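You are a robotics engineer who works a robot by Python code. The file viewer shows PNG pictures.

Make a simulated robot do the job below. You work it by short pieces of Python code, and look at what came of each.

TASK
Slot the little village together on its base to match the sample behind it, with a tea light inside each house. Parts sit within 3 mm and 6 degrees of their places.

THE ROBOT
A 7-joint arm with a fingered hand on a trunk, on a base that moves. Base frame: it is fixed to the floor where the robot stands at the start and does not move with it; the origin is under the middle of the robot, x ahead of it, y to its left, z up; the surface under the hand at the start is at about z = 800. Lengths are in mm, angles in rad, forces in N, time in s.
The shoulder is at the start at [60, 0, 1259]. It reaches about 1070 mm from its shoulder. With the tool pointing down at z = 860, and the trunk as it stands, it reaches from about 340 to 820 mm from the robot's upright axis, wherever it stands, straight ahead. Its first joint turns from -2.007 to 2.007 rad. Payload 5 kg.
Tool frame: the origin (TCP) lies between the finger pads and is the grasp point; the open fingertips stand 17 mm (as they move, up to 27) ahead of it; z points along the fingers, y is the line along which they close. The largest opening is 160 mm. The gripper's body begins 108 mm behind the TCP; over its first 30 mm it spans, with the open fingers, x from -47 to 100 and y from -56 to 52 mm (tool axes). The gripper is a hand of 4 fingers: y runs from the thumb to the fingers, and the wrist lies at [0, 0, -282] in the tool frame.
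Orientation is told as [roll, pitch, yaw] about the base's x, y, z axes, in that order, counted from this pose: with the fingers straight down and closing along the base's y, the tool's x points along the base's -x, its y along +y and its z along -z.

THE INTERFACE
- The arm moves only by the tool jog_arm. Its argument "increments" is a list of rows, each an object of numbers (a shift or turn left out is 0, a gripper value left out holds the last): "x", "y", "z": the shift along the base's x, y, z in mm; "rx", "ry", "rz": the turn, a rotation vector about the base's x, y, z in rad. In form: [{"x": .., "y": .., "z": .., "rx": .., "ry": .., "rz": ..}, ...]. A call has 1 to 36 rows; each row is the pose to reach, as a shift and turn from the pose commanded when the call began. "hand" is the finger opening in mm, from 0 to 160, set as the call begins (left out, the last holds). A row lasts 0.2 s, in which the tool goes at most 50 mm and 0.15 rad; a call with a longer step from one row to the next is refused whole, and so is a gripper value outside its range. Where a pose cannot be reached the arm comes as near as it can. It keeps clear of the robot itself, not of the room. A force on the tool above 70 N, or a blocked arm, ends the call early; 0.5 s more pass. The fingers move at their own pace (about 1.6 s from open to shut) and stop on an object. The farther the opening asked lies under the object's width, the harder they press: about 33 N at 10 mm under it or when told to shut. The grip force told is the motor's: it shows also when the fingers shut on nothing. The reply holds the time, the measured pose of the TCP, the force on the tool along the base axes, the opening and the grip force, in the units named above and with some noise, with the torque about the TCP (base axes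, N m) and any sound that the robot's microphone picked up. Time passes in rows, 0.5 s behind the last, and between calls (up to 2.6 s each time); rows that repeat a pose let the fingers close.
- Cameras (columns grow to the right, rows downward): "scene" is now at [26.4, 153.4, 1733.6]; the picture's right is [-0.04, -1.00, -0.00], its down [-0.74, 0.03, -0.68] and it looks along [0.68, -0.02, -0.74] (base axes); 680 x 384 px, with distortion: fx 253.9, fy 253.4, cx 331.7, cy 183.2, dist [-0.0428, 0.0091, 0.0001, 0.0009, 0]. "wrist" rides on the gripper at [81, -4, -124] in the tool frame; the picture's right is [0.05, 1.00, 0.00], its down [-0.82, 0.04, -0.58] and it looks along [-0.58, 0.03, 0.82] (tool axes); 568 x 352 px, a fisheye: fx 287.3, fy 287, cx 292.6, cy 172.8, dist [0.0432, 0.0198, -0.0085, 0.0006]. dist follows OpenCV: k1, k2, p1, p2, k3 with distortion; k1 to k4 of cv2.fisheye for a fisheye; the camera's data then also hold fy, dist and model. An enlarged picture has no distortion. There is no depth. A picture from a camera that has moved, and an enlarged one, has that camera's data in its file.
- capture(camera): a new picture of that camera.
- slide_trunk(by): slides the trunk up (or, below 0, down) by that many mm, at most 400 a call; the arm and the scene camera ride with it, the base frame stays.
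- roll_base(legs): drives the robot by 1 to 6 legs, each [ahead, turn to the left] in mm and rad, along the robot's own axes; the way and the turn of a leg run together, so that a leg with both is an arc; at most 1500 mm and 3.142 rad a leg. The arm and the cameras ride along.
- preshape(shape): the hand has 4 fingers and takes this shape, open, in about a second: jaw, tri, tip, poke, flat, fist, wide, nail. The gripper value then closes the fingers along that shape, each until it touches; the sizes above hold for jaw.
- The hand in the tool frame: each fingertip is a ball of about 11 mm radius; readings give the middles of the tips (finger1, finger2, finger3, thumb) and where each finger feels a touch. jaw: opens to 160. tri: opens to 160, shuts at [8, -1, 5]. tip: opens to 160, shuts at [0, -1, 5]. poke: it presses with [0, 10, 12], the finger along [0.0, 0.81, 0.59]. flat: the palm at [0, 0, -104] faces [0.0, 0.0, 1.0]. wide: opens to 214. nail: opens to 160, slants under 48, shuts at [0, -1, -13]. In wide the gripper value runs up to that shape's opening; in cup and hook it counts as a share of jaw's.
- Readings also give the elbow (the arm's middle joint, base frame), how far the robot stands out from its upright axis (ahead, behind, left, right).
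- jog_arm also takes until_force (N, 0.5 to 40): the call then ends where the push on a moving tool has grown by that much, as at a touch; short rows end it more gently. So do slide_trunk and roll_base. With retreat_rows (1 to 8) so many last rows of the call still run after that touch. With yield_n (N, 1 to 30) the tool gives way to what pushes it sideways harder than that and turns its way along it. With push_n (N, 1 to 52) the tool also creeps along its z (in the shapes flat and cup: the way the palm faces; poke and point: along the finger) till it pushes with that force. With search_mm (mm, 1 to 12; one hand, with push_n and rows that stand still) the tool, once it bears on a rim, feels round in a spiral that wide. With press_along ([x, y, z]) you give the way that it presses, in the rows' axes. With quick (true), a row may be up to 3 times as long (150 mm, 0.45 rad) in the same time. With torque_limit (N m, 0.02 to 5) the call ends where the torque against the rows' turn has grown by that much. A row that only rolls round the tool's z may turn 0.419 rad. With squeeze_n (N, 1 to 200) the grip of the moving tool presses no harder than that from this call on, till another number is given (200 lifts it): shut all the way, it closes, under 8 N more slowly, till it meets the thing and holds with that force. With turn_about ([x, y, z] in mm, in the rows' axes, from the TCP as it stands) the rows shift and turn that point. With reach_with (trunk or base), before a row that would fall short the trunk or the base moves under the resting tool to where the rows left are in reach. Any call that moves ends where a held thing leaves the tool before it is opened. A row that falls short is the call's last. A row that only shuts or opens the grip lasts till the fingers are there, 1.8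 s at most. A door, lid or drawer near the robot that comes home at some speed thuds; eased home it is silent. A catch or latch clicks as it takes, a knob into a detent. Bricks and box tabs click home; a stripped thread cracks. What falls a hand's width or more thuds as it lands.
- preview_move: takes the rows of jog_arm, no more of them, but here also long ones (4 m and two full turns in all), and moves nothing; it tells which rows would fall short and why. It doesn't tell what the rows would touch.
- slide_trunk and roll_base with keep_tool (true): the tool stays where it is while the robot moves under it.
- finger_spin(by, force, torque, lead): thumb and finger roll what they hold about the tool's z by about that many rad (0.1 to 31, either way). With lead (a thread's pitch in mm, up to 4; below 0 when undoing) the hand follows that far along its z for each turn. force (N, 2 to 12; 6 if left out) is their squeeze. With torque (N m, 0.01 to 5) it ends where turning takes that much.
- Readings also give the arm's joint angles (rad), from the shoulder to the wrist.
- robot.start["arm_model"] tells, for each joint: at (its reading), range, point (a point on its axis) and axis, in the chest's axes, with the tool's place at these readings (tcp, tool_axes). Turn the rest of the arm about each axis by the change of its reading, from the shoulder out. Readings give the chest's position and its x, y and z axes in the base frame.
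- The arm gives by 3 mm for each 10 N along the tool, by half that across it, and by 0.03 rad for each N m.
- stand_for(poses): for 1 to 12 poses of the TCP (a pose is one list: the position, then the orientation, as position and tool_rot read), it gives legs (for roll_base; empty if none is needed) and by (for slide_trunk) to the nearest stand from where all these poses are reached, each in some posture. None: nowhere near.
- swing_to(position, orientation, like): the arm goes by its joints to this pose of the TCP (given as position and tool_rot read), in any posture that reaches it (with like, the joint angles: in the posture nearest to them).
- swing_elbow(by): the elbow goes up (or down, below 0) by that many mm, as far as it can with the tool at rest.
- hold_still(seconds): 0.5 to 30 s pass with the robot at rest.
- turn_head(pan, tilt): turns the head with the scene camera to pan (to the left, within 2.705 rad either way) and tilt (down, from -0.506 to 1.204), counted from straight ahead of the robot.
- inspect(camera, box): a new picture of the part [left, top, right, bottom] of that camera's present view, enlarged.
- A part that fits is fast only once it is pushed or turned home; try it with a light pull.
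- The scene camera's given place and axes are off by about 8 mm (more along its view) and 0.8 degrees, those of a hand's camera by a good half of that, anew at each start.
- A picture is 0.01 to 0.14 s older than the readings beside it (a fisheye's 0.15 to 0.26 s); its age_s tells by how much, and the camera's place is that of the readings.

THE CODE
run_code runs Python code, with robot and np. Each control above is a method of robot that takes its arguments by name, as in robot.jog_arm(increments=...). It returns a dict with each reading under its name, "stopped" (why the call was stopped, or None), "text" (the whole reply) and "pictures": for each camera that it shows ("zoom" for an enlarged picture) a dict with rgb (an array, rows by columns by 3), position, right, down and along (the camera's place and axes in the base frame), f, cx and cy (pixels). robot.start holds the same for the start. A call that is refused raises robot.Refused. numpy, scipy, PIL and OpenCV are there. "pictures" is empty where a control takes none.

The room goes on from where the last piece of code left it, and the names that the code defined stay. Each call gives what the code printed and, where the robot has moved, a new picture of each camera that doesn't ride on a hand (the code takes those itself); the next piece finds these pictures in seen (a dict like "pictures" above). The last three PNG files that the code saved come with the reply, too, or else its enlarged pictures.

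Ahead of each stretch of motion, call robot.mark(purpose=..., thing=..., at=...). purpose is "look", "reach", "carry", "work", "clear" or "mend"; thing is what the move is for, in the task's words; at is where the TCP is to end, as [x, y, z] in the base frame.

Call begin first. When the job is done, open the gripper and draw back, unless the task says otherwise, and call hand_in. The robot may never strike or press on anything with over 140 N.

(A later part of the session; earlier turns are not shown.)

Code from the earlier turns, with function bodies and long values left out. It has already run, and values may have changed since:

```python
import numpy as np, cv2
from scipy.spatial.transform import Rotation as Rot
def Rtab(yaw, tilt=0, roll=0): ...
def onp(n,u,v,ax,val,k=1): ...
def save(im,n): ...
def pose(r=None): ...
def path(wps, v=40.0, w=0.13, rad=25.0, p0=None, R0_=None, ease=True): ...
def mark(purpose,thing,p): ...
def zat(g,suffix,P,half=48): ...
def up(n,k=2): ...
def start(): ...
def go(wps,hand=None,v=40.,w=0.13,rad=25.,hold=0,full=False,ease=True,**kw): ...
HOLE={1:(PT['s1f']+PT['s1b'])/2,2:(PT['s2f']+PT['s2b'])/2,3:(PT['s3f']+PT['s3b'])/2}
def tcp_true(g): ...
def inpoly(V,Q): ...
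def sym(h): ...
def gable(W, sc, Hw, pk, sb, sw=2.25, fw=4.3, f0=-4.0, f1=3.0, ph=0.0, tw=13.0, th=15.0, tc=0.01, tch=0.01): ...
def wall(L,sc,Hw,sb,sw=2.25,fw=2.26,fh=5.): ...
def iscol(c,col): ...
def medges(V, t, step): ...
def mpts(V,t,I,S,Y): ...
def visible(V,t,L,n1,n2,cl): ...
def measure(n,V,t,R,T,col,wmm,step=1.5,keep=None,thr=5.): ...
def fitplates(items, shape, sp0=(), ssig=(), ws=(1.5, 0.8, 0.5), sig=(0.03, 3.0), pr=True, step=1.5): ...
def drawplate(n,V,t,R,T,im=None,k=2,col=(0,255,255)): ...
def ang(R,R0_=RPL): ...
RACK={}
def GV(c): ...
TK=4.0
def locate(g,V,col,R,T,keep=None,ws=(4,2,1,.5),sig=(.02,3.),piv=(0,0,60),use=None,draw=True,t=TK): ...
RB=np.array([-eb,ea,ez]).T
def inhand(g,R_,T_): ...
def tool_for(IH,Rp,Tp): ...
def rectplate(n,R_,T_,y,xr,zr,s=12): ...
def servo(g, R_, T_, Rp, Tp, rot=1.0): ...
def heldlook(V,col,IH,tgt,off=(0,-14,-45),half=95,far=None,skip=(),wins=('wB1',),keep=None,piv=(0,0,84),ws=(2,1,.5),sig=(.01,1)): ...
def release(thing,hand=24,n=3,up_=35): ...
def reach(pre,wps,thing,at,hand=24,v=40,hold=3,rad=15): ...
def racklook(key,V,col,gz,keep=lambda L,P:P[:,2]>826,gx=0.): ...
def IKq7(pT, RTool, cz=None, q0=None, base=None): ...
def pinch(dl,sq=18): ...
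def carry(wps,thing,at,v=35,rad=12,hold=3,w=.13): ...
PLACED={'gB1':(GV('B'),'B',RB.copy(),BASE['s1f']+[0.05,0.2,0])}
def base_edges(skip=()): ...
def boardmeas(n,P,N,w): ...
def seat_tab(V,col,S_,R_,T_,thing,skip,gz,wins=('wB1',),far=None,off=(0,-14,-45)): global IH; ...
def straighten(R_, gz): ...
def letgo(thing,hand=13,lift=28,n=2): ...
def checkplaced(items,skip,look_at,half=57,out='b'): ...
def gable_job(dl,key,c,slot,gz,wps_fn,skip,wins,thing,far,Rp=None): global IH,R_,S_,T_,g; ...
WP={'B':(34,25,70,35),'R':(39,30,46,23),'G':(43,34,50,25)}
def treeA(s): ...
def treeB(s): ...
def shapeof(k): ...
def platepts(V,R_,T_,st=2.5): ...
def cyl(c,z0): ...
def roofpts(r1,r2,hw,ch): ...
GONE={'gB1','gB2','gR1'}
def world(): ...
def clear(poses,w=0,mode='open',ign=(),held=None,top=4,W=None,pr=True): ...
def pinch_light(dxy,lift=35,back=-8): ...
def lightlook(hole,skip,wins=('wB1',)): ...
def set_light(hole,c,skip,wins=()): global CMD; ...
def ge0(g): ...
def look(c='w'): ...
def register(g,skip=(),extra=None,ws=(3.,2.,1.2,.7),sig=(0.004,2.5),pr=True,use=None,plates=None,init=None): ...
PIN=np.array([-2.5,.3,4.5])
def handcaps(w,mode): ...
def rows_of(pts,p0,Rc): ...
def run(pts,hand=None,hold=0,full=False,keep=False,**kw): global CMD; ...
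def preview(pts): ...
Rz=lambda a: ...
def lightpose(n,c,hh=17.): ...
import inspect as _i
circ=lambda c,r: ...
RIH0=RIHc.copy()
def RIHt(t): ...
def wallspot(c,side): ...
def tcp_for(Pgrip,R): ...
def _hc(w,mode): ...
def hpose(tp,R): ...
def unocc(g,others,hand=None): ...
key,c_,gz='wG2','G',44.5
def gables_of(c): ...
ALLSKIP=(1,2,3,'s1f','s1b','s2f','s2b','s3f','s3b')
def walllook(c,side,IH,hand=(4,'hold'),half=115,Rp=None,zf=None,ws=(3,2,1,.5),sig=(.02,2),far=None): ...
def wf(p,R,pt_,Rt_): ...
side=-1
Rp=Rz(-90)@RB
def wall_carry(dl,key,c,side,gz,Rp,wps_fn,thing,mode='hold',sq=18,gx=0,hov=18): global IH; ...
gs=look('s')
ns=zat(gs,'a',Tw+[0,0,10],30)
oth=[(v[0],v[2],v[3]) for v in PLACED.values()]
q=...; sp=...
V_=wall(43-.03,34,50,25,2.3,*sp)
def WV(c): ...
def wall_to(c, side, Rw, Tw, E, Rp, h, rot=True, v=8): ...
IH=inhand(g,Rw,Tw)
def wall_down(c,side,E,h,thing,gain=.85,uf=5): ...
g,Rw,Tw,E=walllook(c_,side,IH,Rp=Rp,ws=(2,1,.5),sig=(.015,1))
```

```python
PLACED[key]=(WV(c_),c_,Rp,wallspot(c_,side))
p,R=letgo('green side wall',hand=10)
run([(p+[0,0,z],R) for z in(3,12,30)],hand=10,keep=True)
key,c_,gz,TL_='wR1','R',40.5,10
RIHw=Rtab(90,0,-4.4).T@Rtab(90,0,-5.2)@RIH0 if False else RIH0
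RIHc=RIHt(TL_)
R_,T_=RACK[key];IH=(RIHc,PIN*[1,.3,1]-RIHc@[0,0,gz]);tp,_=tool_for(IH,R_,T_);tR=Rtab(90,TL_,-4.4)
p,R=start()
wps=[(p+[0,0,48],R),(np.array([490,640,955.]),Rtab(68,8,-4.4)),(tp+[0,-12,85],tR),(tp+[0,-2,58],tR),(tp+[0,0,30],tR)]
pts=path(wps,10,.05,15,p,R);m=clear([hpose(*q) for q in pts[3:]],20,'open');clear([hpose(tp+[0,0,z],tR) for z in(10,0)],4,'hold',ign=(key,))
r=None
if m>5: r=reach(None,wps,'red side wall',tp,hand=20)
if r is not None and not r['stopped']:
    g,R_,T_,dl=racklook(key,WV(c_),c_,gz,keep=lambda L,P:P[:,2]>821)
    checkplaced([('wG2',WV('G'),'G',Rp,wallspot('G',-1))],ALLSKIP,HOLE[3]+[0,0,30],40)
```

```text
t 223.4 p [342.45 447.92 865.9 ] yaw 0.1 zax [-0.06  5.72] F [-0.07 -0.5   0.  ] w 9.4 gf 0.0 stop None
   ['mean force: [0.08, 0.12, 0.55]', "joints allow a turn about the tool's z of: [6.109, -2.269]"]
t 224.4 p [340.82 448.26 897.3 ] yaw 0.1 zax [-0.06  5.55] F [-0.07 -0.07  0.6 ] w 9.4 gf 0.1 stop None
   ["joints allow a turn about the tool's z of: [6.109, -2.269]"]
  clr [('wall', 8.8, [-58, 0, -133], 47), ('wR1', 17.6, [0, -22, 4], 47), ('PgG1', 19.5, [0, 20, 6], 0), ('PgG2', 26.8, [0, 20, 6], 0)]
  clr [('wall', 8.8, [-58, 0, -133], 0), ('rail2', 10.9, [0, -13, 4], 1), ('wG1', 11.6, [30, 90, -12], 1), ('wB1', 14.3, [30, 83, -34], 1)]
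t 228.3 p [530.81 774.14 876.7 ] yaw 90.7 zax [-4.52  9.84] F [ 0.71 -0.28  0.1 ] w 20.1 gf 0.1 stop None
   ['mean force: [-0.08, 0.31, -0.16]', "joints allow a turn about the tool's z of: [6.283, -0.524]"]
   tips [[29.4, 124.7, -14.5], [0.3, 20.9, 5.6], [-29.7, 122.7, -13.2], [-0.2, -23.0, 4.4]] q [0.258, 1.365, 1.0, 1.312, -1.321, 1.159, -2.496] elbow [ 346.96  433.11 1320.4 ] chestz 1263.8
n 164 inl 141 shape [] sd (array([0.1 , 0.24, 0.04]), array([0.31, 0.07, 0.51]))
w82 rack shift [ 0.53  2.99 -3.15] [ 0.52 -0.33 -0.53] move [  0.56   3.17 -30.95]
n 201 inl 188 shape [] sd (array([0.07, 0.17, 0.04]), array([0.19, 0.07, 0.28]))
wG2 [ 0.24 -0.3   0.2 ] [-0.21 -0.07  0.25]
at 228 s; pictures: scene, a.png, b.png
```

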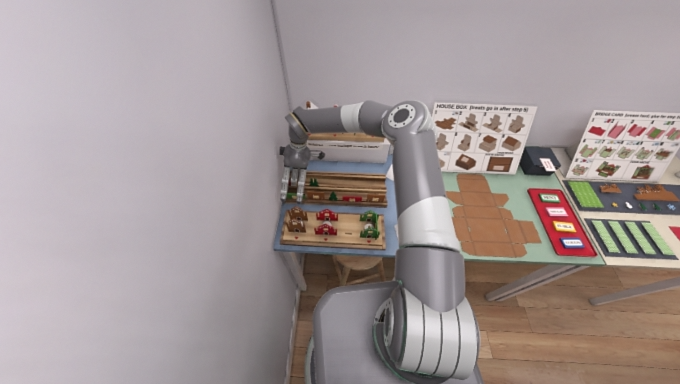

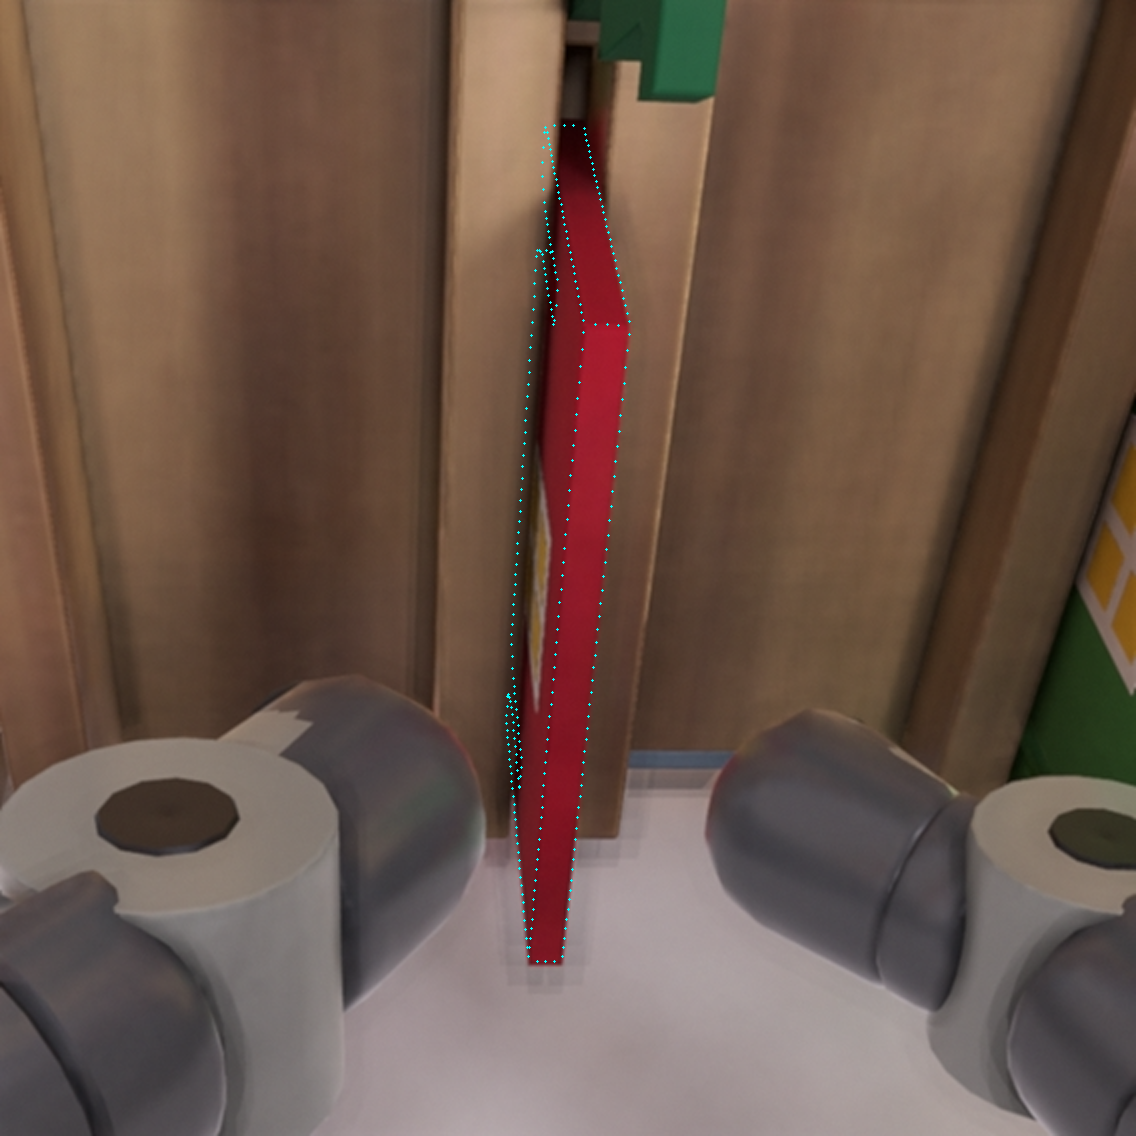

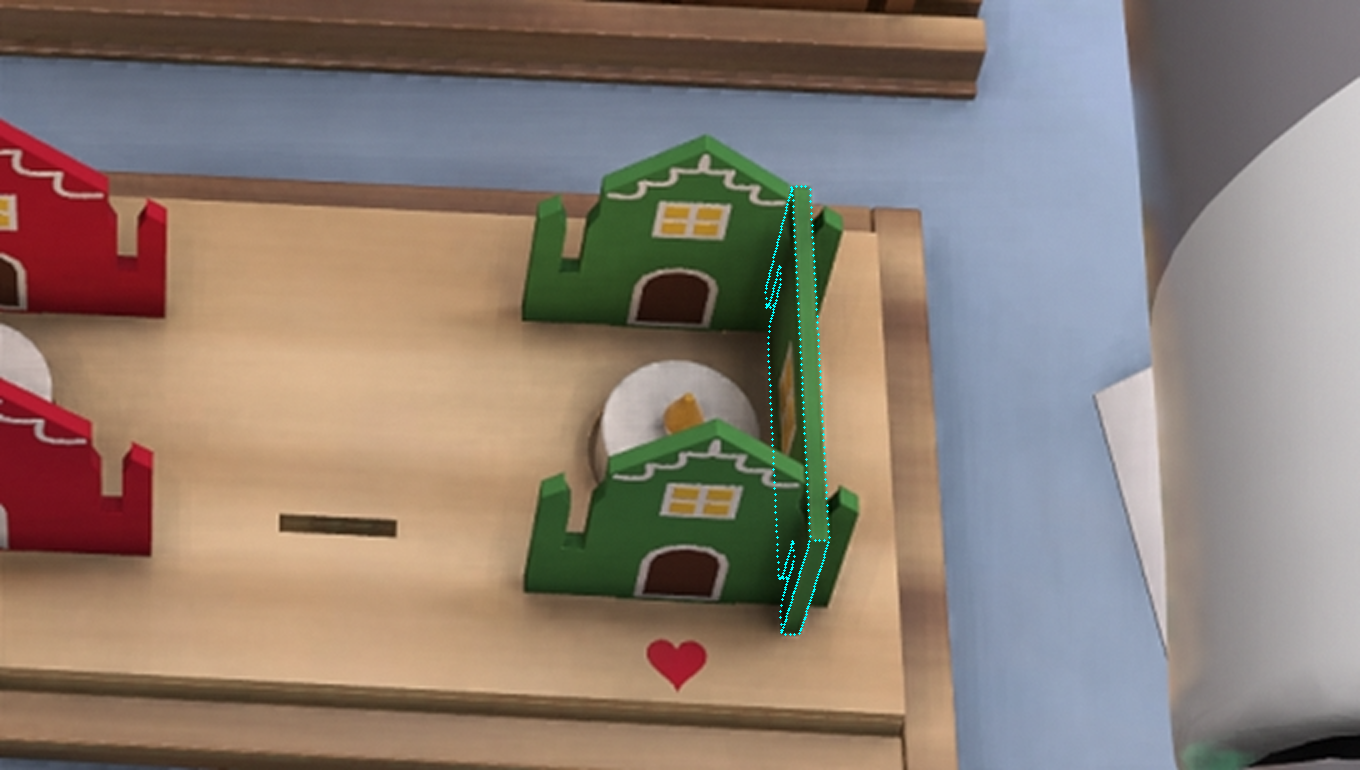

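```python
src=_i.getsource(medges).replace('for y in(-.25,0,.25)','for y in np.linspace(-.3,.3,9)');exec(src)
def locate(g,V,col,R,T,keep=None,ws=(4,2,1,.5),sig=(.02,3.),piv=(0,0,60),use=None,draw=True,t=TK):
    sp,q=fitplates([dict(pics=use or [g+'_a'],R=R,T=np.array(T,float),col=col,keep=keep,piv=np.array(piv,float))],lambda s:(V,s[0]),sp0=(t,),ssig=(.05,),ws=ws,sig=sig)
    if draw: save(drawplate((use or [g+'_a'])[0],V,t,*q[0]),'a')
    return q[0]
g,R_,T_,dl=racklook(key,WV(c_),c_,gz,keep=lambda L,P:P[:,2]>821)
# room wall position from its line on the table and the rack's end
n=g+'_a';print(onp(n,680,768,2,799.8,2),onp(n,680,750,2,803,2),onp(n,600,838,2,818.5,2))
```

```text
n 180 inl 174 shape [3.84] sd [0.02]
w84 rack shift [ 0.85  1.57 -1.18] [ 0.15 -0.47 -0.45] move [  0.79   2.01 -28.98]
[509.71 826.85 799.8 ] [510.78 821.02 803.  ] [523.   823.26 818.5 ]
at 228 s; pictures: a.png
```

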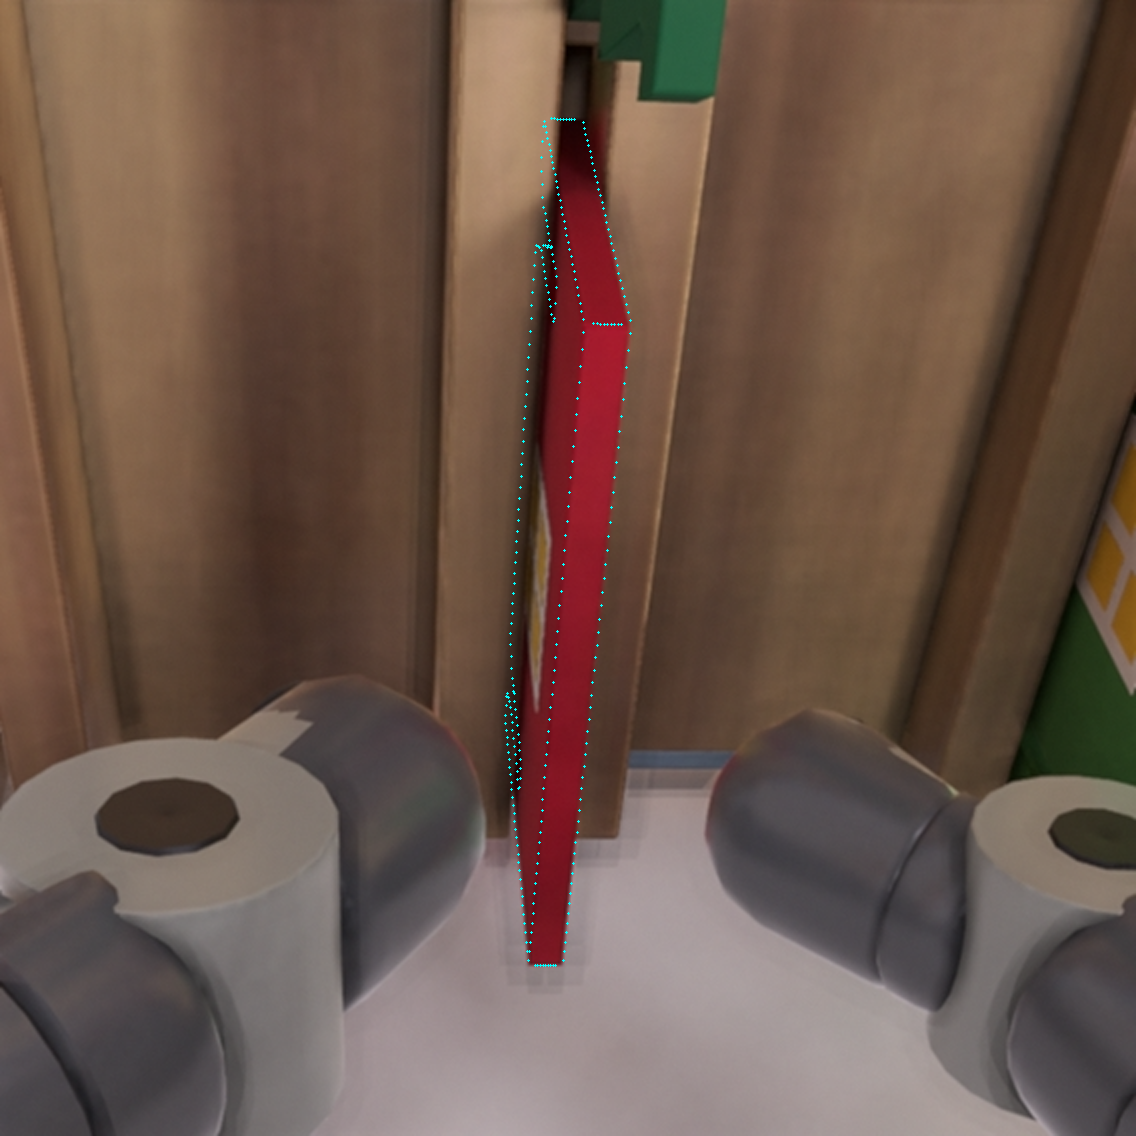

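```python
side=1;Rp=Rz(90)@RB
def wf(p,R,pt_,Rt_): return [(p+[0,0,28],R),(p+[-4,-22,85],Rtab(76,TL_,-4.4)),(np.array([475,655,962.]),Rtab(10,TL_,-4.4)),(np.array([420,645,972.]),Rtab(-80,TL_,-4.4)),(pt_+[6,-3,38],Rtab(-168,TL_,-4.4)),(pt_+[0,0,16],Rt_)]
IH=(RIHc,PIN*[1,.3,1]-RIHc@[0,0,gz]);S=wallspot(c_,side);pt_,Rt_=tool_for(IH,Rp,S+[0,0,46+18]);p,R=start()
W_=wf(p+dl,R,pt_,Rt_)+[(pt_,Rt_)]
pts=path(W_,10,.05,12,p+dl,R);clear([hpose(*q) for q in pts[3:]],4,'hold',ign=(key,),held=platepts(WV(c_),*IH)-[PIN[0],0,0],top=6)
pts=path(W_,40,.145,12,p,R);print(len(pts),preview(pts));print(np.array([[r_.get(k,0) for k in('rx','ry','rz')] for r_ in rows_of(pts,p,R)])[::4])
for h in(30,20,15,10,5,0):
    tp_,_=tool_for(IH,Rp,S+[0,0,h]);print(h);clear([hpose(tp_,Rt_)],4,'hold',ign=(key,));clear([hpose(tp_,Rt_)],10,.5,ign=(key,))
```

```text
  clr [('PgR1', 5.4, 'held', 99), ('PgR2', 5.7, 'held', 99), ('wall', 6.7, [-30, 94, 6], 3), ('rail2', 11.5, 'held', 0), ('tA', 14.3, 'held', 4), ('wG1', 22.3, [30, 94, 6], 0)]
34 True
[[-0.   -0.   -0.09]
 [-0.   -0.   -0.66]
 [-0.   -0.   -1.23]
 [-0.   -0.   -1.81]
 [-0.   -0.   -2.38]
 [-0.    0.   -2.95]
 [-0.    0.   -3.53]
 [-0.    0.   -4.1 ]
 [-0.02  0.01 -4.67]]
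30
  clr [('PgR2', 13.2, [0, 33, -19], 0), ('PgB2', 15.5, [0, -51, -50], 0), ('PgR1', 16.7, [0, 12, 6], 0), ('PgB1', 22.4, [0, -19, -6], 0)]
  clr [('PgR2', 13.1, [0, 34, -19], 0), ('PgB2', 14.4, [0, -54, -51], 0), ('PgR1', 16.7, [0, 15, 6], 0), ('PgB1', 20.4, [0, -22, -7], 0)]
20
  clr [('PgB2', 9.4, [0, -51, -50], 0), ('PgR2', 10.8, [0, 35, -25], 0), ('PgR1', 16.7, [0, 12, 6], 0), ('PgB1', 19.6, [0, -25, -17], 0)]
  clr [('PgB2', 8.5, [0, -54, -51], 0), ('PgR2', 10.8, [0, 37, -26], 0), ('PgR1', 16.7, [0, 15, 6], 0), ('PgB1', 18.1, [0, -26, -14], 0)]
15
  clr [('PgB2', 6.6, [0, -51, -50], 0), ('PgR2', 9.6, [30, 94, 6], 0), ('PgR1', 16.4, [-30, 94, 6], 0), ('PgB1', 18.0, [0, -29, -22], 0)]
  clr [('PgB2', 5.7, [0, -54, -51], 0), ('PgR2', 10.1, [0, 40, -32], 0), ('PgR1', 16.7, [0, 15, 6], 0), ('TL2', 17.2, [0, 15, 6], 0)]
10
  clr [('PgB2', 4.1, [0, -51, -50], 0), ('PgR2', 7.9, [30, 94, 6], 0), ('PgR1', 13.0, [-30, 94, 6], 0), ('TL2', 15.2, [0, 12, 6], 0)]
  clr [('PgB2', 3.3, [0, -54, -51], 0), ('PgR2', 9.2, [0, 40, -32], 0), ('TL2', 13.3, [0, 15, 6], 0), ('PgB1', 16.1, [0, -32, -23], 0)]
5
  clr [('PgB2', 2.0, [0, -51, -50], 0), ('PgR2', 6.3, [30, 93, 2], 0), ('PgR1', 10.3, [-30, 94, 6], 0), ('TL2', 12.1, [0, 15, 3], 0)]
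  clr [('PgB2', 1.3, [0, -54, -51], 0), ('PgR2', 8.5, [0, 43, -38], 0), ('TL2', 9.9, [0, 15, 6], 0), ('PgB1', 15.6, [0, -32, -23], 0)]
0
  clr [('PgB2', 0.3, [0, -51, -50], 0), ('PgR2', 4.7, [30, 92, -3], 0), ('PgR1', 8.5, [-30, 94, 6], 0), ('TL2', 8.9, [0, 15, 3], 0)]
  clr [('PgB2', -0.1, [0, -54, -51], 0), ('TL2', 6.9, [0, 18, 3], 0), ('PgR2', 7.7, [0, 43, -38], 0), ('PgB1', 15.2, [0, -36, -29], 0)]
at 228 s; pictures: scene
```

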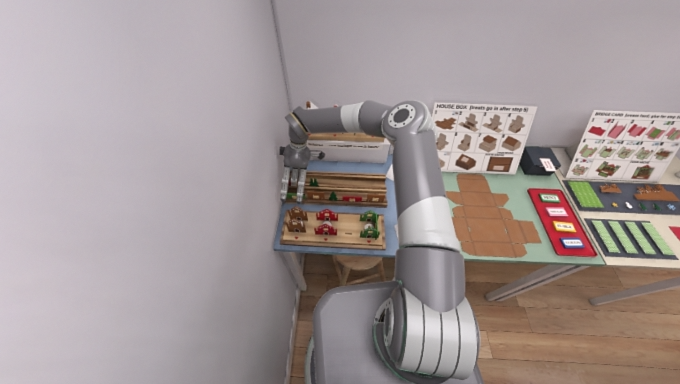

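```python
def wall_carry(dl,key,c,side,gz,Rp,wps_fn,thing,mode='hold',sq=18,gx=0,hov=18,w=.14,bias=(-2,1,0)):
    global IH
    IH=(RIHc,PIN*[1,.3,1]-RIHc@[gx,0,gz]);S=wallspot(c,side);pt_,Rt_=tool_for(IH,Rp,S+[0,0,WP[c][2]+hov]);pt_=pt_+bias+np.array([0,side*1.2,0])
    p,R=start();W_=lambda p:wps_fn(p,R,pt_,Rt_)+[(pt_,Rt_)]
    pts=path(W_(p+dl),35/4,w/4,12,p+dl,R);m=clear([hpose(*q) for q in pts if q[0][2]>p[2]+dl[2]+24],4,mode,ign=(key,),held=platepts(WV(c),*IH)-[PIN[0],0,0])
    pts=path(W_(p+dl),35,w,12,p+dl,R);print('first rows',[(round(q[0][2]-p[2]-dl[2],1),round(np.degrees(Rot.from_matrix(q[1]@R.T).magnitude()),1)) for q in pts[:3]],len(pts))
    if m<3 or not preview(pts): return False
    if not pinch(dl,sq): print('NO GRIP');return False
    p,R=start();r=carry(W_(p),thing,pt_-[0,0,WP[c][2]+hov],w=w);GONE.add(key)
    return not(r is None or r['stopped'] or 'out of reach' in r['text'])
def wf(p,R,pt_,Rt_): return [(p+[0,0,44],R),(p+[-2,-18,80],R),(np.array([475,655,962.]),Rtab(10,TL_,-4.4)),(np.array([420,645,972.]),Rtab(-80,TL_,-4.4)),(pt_+[6,-3,38],Rtab(-168,TL_,-4.4)),(pt_+[0,0,16],Rt_)]
ok=wall_carry(dl,key,c_,side,gz,Rp,wf,'red side wall',w=.145,bias=(0,0,0));print(ok)
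if ok: g,Rw,Tw,E=walllook(c_,side,IH,Rp=Rp);IH=inhand(g,Rw,Tw)
```

```text
clr [('wall', 5.6, [-58, 0, -133], 0), ('PgR1', 6.2, 'held', 140), ('PgR2', 6.5, 'held', 140), ('tA', 14.3, 'held', 8)]
first rows [(np.float64(22.3), np.float64(0.0)), (np.float64(55.2), np.float64(0.0)), (np.float64(79.9), np.float64(1.5))] 37
t 230.0 p [530.79 775.97 848.5 ] yaw 90.7 zax [-4.52  9.84] F [-0.56 -0.57  0.2 ] w 20.1 gf 0.1 stop None
   ["joints allow a turn about the tool's z of: [6.283, -0.524]"]
t 231.5 p [530.58 775.9  848.1 ] yaw 90.7 zax [-4.51  9.84] F [-0.36  0.21  0.1 ] w 0.3 gf 17.6 stop None
   ['mean force: [-0.36, 0.22, 0.26]', 'touch: [-, [-0.1, 1.0, 4.9], -, [0.2, -3.7, 3.8]]', "joints allow a turn about the tool's z of: [6.283, -0.524]"]
['touch: [-, [-0.1, 1.0, 4.9], -, [0.2, -3.7, 3.8]]']
t 239.2 p [346.06 665.6  948.8 ] yaw -177.6 zax [-10.44  -4.58] F [ 0.   -0.42  0.6 ] w 0.3 gf 17.7 stop None
   ['touch: [-, [-0.2, 1.2, 4.6], -, [0.1, -3.3, 4.1]]', "joints allow a turn about the tool's z of: [2.793, -5.411]"]
t 240.1 p [346.06 665.89 929.  ] yaw -179.2 zax [-10.34  -4.3 ] F [-0.49 -0.5   0.6 ] w 0.3 gf 18.1 stop None
   ['mean force: [-0.1, -0.34, -0.38]', 'touch: [-, [0.4, 1.4, 4.9], -, [0.1, -3.3, 4.0]]', "joints allow a turn about the tool's z of: [2.618, -5.411]"]
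   tips [[29.9, 94.0, 3.3], [-0.5, 8.9, 6.3], [-31.3, 105.2, 1.7], [-0.3, -12.2, 2.8]] q [0.159, 0.817, 0.637, 1.948, -0.859, 0.932, 2.334] elbow [ 264.69  460.96 1502.6 ] chestz 1261.3
True
w85 n 308 inl 308 pl 158 hearts 0 rot [0.02 0.06 0.17] tr [5.29 0.35 2.43] sd [0.14 0.09 0.05] [0.41 0.67 0.16]
n 344 inl 326 shape [4.01] sd [0.02]
n 159 inl 151 shape [3.94] sd [0.05]
   gR1 [-0.18 -0.11 -0.38] [-0.04  0.34 -0.04] e(a,b,bfoot,h) [ 4.83  0.99  1.11 64.69]
n 417 inl 396 shape [3.91] sd [0.02]
   gR2 [ 0.05 -0.04 -0.17] [ 0.09 -0.03 -0.2 ] e(a,b,bfoot,h) [ 4.4   1.25  1.33 64.21]
wall [ 4.64  0.9  64.2 ] [ 0.27  0.18 -0.11]
at 240 s; pictures: scene, a.png, b.png
```

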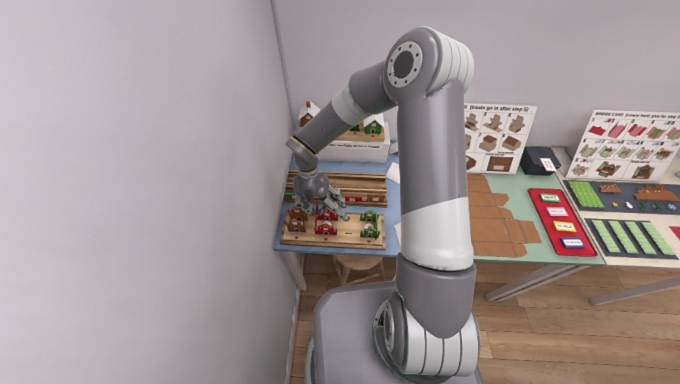

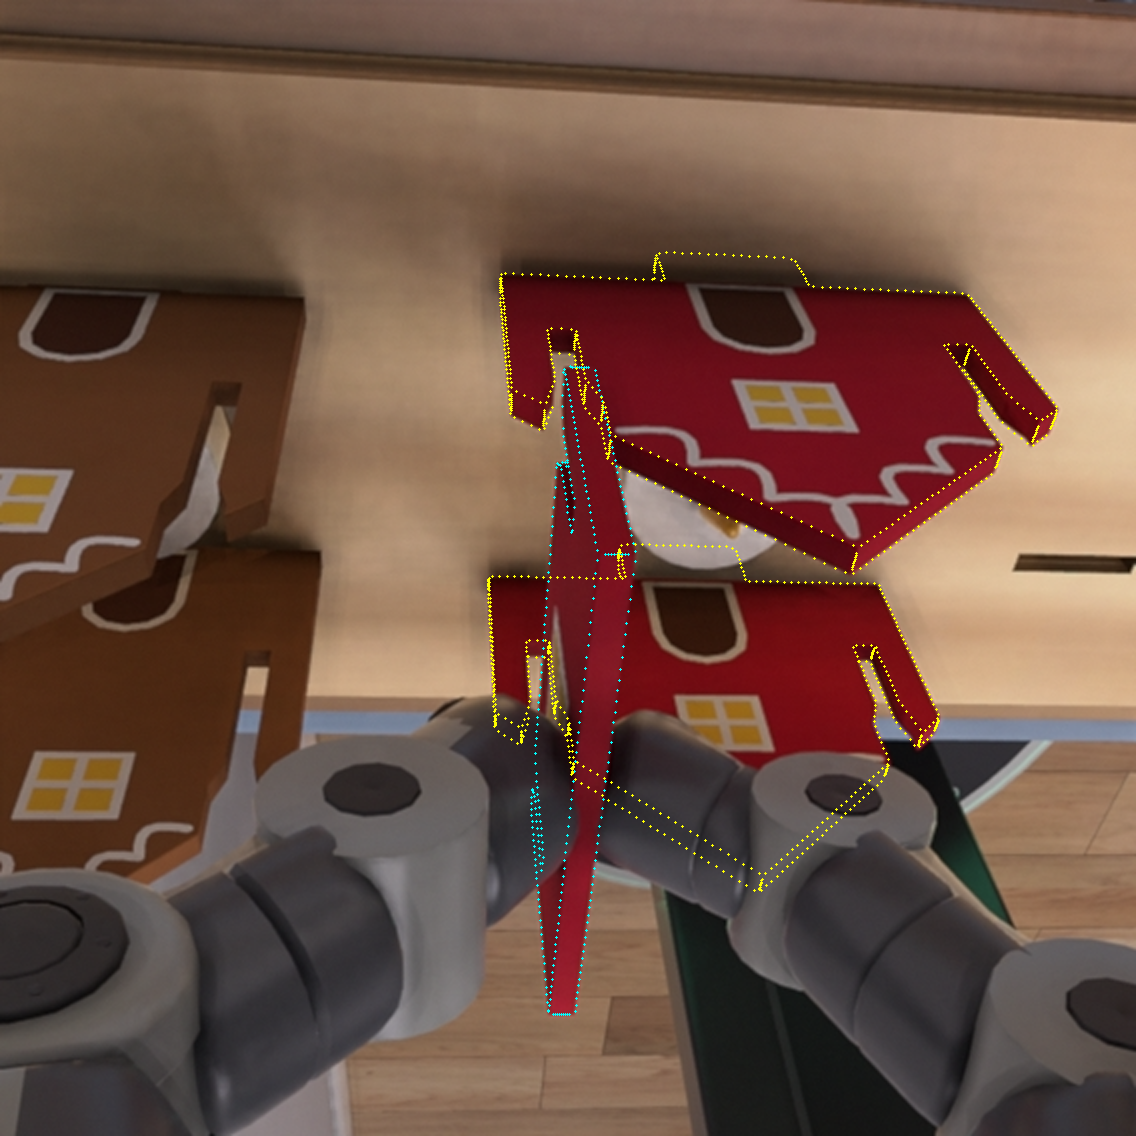

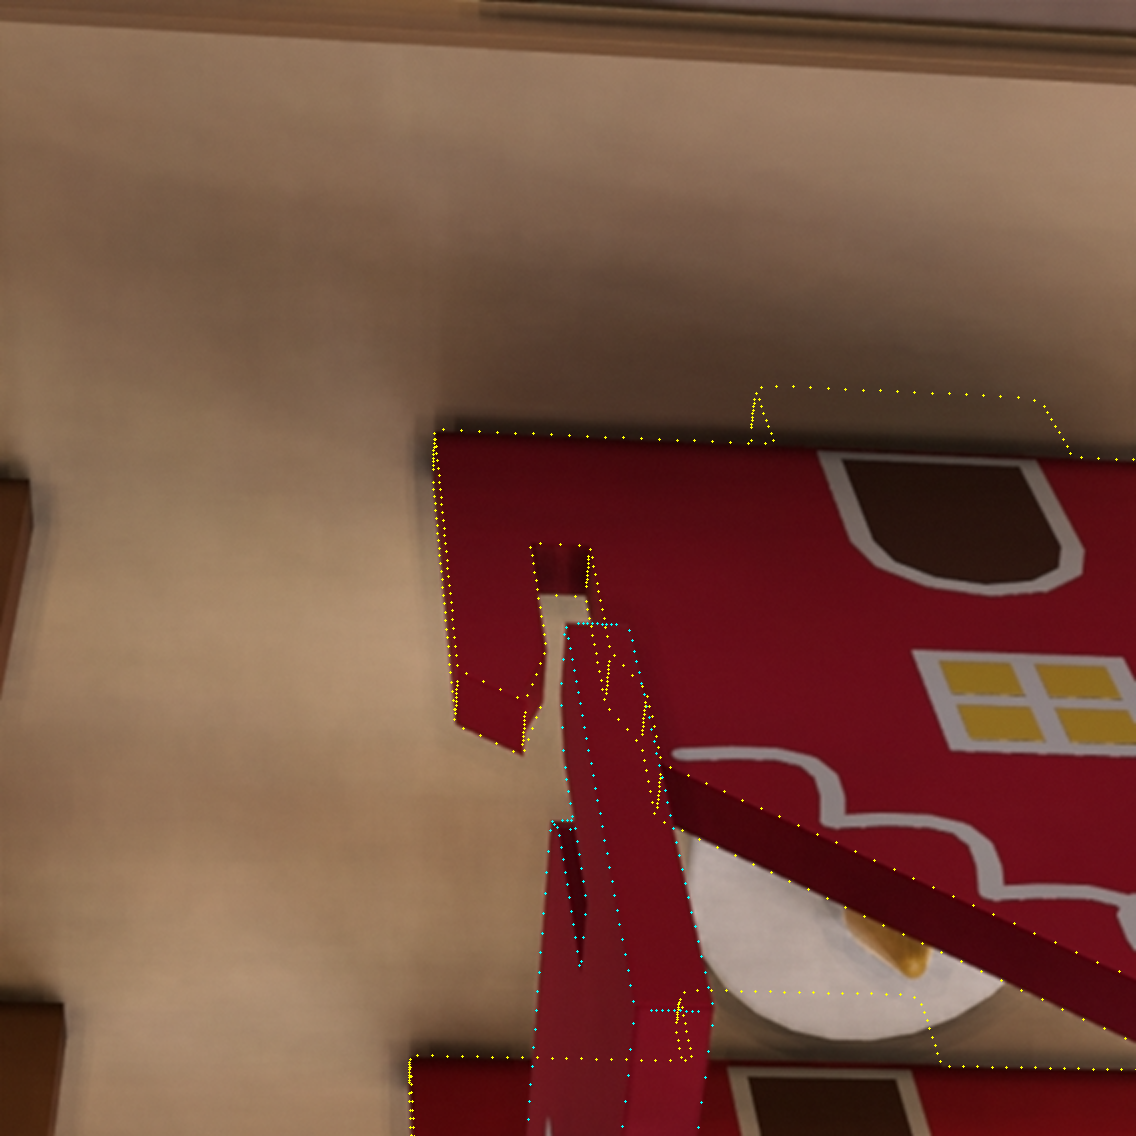

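```python
wall_to(c_,side,Rw,Tw,E,Rp,WP[c_][3]+7)
g,Rw,Tw,E=walllook(c_,side,IH,Rp=Rp,ws=(2,1,.5),sig=(.01,1));IH=inhand(g,Rw,Tw)
gs=look('s');ns=zat(gs,'a',Tw+[0,20,50],36);save(up(ns),'b')
```

```text
t 241.8 p [340.13 665.13 895.  ] yaw -179.2 zax [-10.23  -4.3 ] F [-0.06 -0.92  0.9 ] w 0.4 gf 18.3 stop None
   ['mean force: [0.07, -0.08, -0.09]', 'touch: [-, [-0.2, 0.9, 4.9], -, [-0.2, -2.4, 4.1]]', "joints allow a turn about the tool's z of: [2.618, -5.585]"]
w86 n 165 inl 165 pl 171 hearts 0 rot [-0.02  0.01  0.05] tr [5.53 1.84 0.47] sd [0.15 0.11 0.08] [0.46 0.58 0.24]
n 362 inl 335 shape [3.97] sd [0.01]
n 151 inl 141 shape [3.98] sd [0.04]
   gR1 [ 0.15 -0.01 -0.19] [ 0.09 -0.38 -0.02] e(a,b,bfoot,h) [-0.15 -0.1   0.17 29.58]
n 326 inl 305 shape [3.93] sd [0.02]
   gR2 [0.09 0.2  0.  ] [ 0.14 -0.13 -0.27] e(a,b,bfoot,h) [-0.59 -0.15  0.11 28.98]
wall [-0.31 -0.04 29.26] [ 0.77  0.36 -0.21]
at 242 s; pictures: scene, a.png, b.png
```

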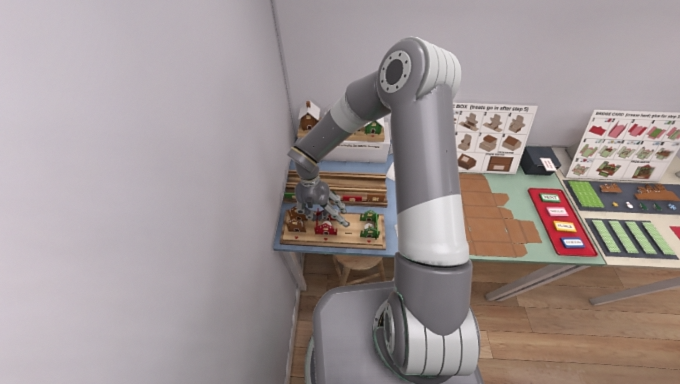

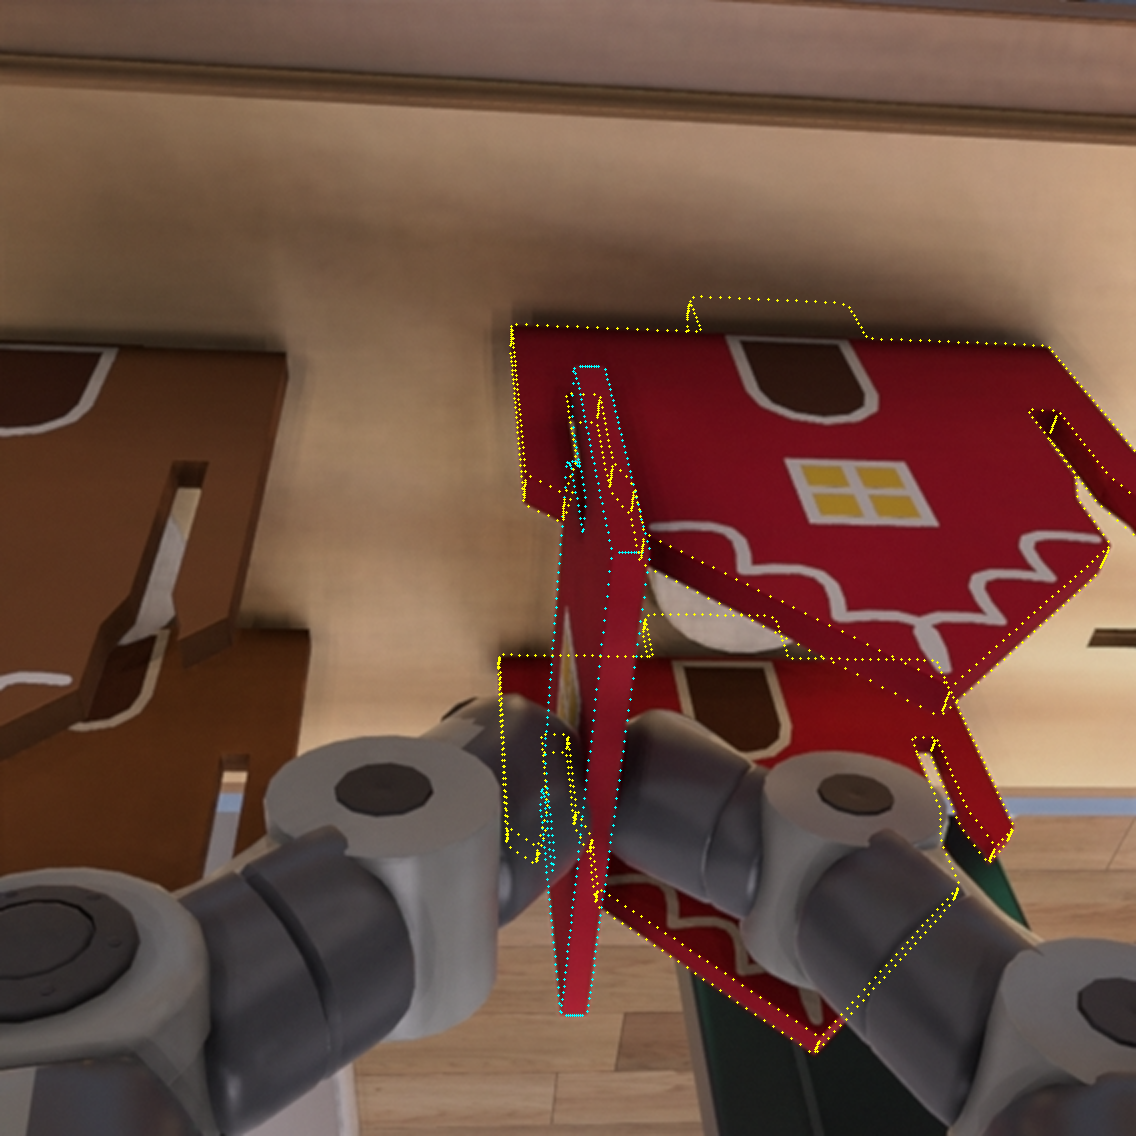

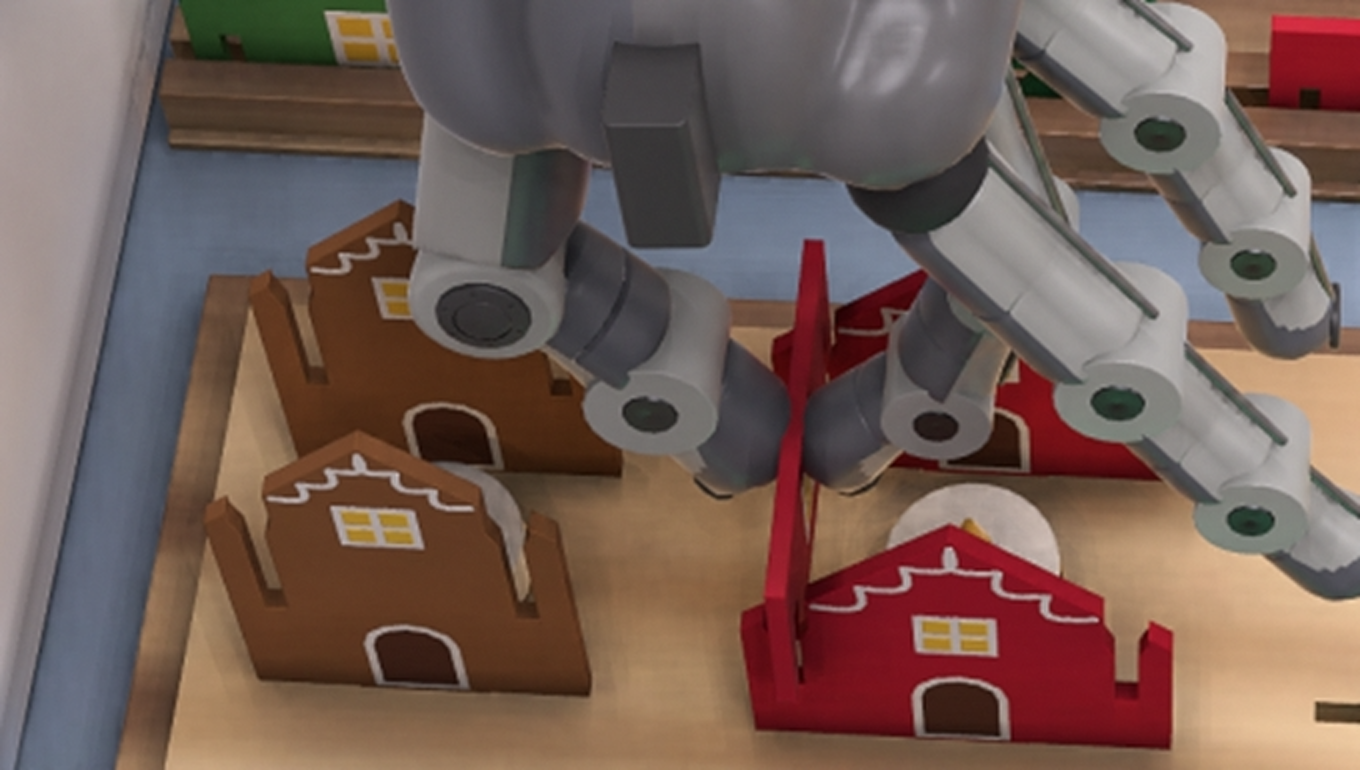

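```python
r=wall_down(c_,side,E,13,'red side wall',uf=3)
g,Rw,Tw,E=walllook(c_,side,IH,Rp=Rp,ws=(2,1,.5),sig=(.015,1));print(inhand(g,Rw,Tw)[1]-IH[1])
if E[:,3].max()<16 and np.abs(E[:,:2]).max()<1:
    p,R=letgo('red side wall',hand=9)
    g=look();n=zat(g,'a',wallspot(c_,side)+[10,0,30],100);zat(g,'c',wallspot(c_,side)+[60,0,0],120);register(g,skip=ALLSKIP)
    oth=[(v[0],v[2],v[3]) for v in PLACED.values()]
    q=locate(g,WV(c_),c_,Rp,wallspot(c_,side),keep=unocc(g,oth,(9,'open')),ws=(2,1,.5),sig=(.02,1.5),piv=(0,0,23));print(q[1]-wallspot(c_,side),ang(q[0],Rp))
```

```text
t 243.9 p [340.91 664.64 880.2 ] yaw -179.2 zax [-10.23  -4.3 ] F [-0.07 -0.21  0.  ] w 0.4 gf 17.9 stop None
   ['touch: [-, [-0.6, 3.0, 3.8], -, [0.3, -1.6, 4.0]]', "joints allow a turn about the tool's z of: [2.443, -5.585]"]
w88 n 145 inl 141 pl 145 hearts 0 rot [ 0.03 -0.01  0.04] tr [3.9  1.13 0.66] sd [0.14 0.12 0.08] [0.46 0.54 0.26]
n 350 inl 323 shape [4.] sd [0.01]
n 103 inl 98 shape [3.99] sd [0.04]
   gR1 [ 0.17 -0.43  0.17] [-0.05 -0.08 -0.4 ] e(a,b,bfoot,h) [-0.44 -0.15  0.43 13.73]
n 318 inl 270 shape [3.97] sd [0.02]
   gR2 [ 0.14 -0.08  0.11] [ 0.06 -0.19 -0.18] e(a,b,bfoot,h) [-0.5  -0.29  0.26 13.31]
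wall [-0.25 -0.14 13.67] [ 1.4   0.4  -0.21]
[-0.17 -0.39  0.19]
t 245.4 p [340.84 664.71 880.2 ] yaw -179.2 zax [-10.23  -4.3 ] F [-0.85  0.56  0.4 ] w 8.4 gf 0.1 stop None
   ['mean force: [-0.16, 0.02, -0.15]', "joints allow a turn about the tool's z of: [2.443, -5.585]"]
w89 n 120 inl 119 pl 273 hearts 0 rot [-0.09 -0.1   0.07] tr [3.71 1.71 0.38] sd [0.15 0.1  0.07] [0.36 0.56 0.24]
n 159 inl 148 shape [3.99] sd [0.03]
[ 0.61 -0.14 -0.17] [-0.   -0.16 -0.11]
at 245 s; pictures: scene, b.png, a.png
```

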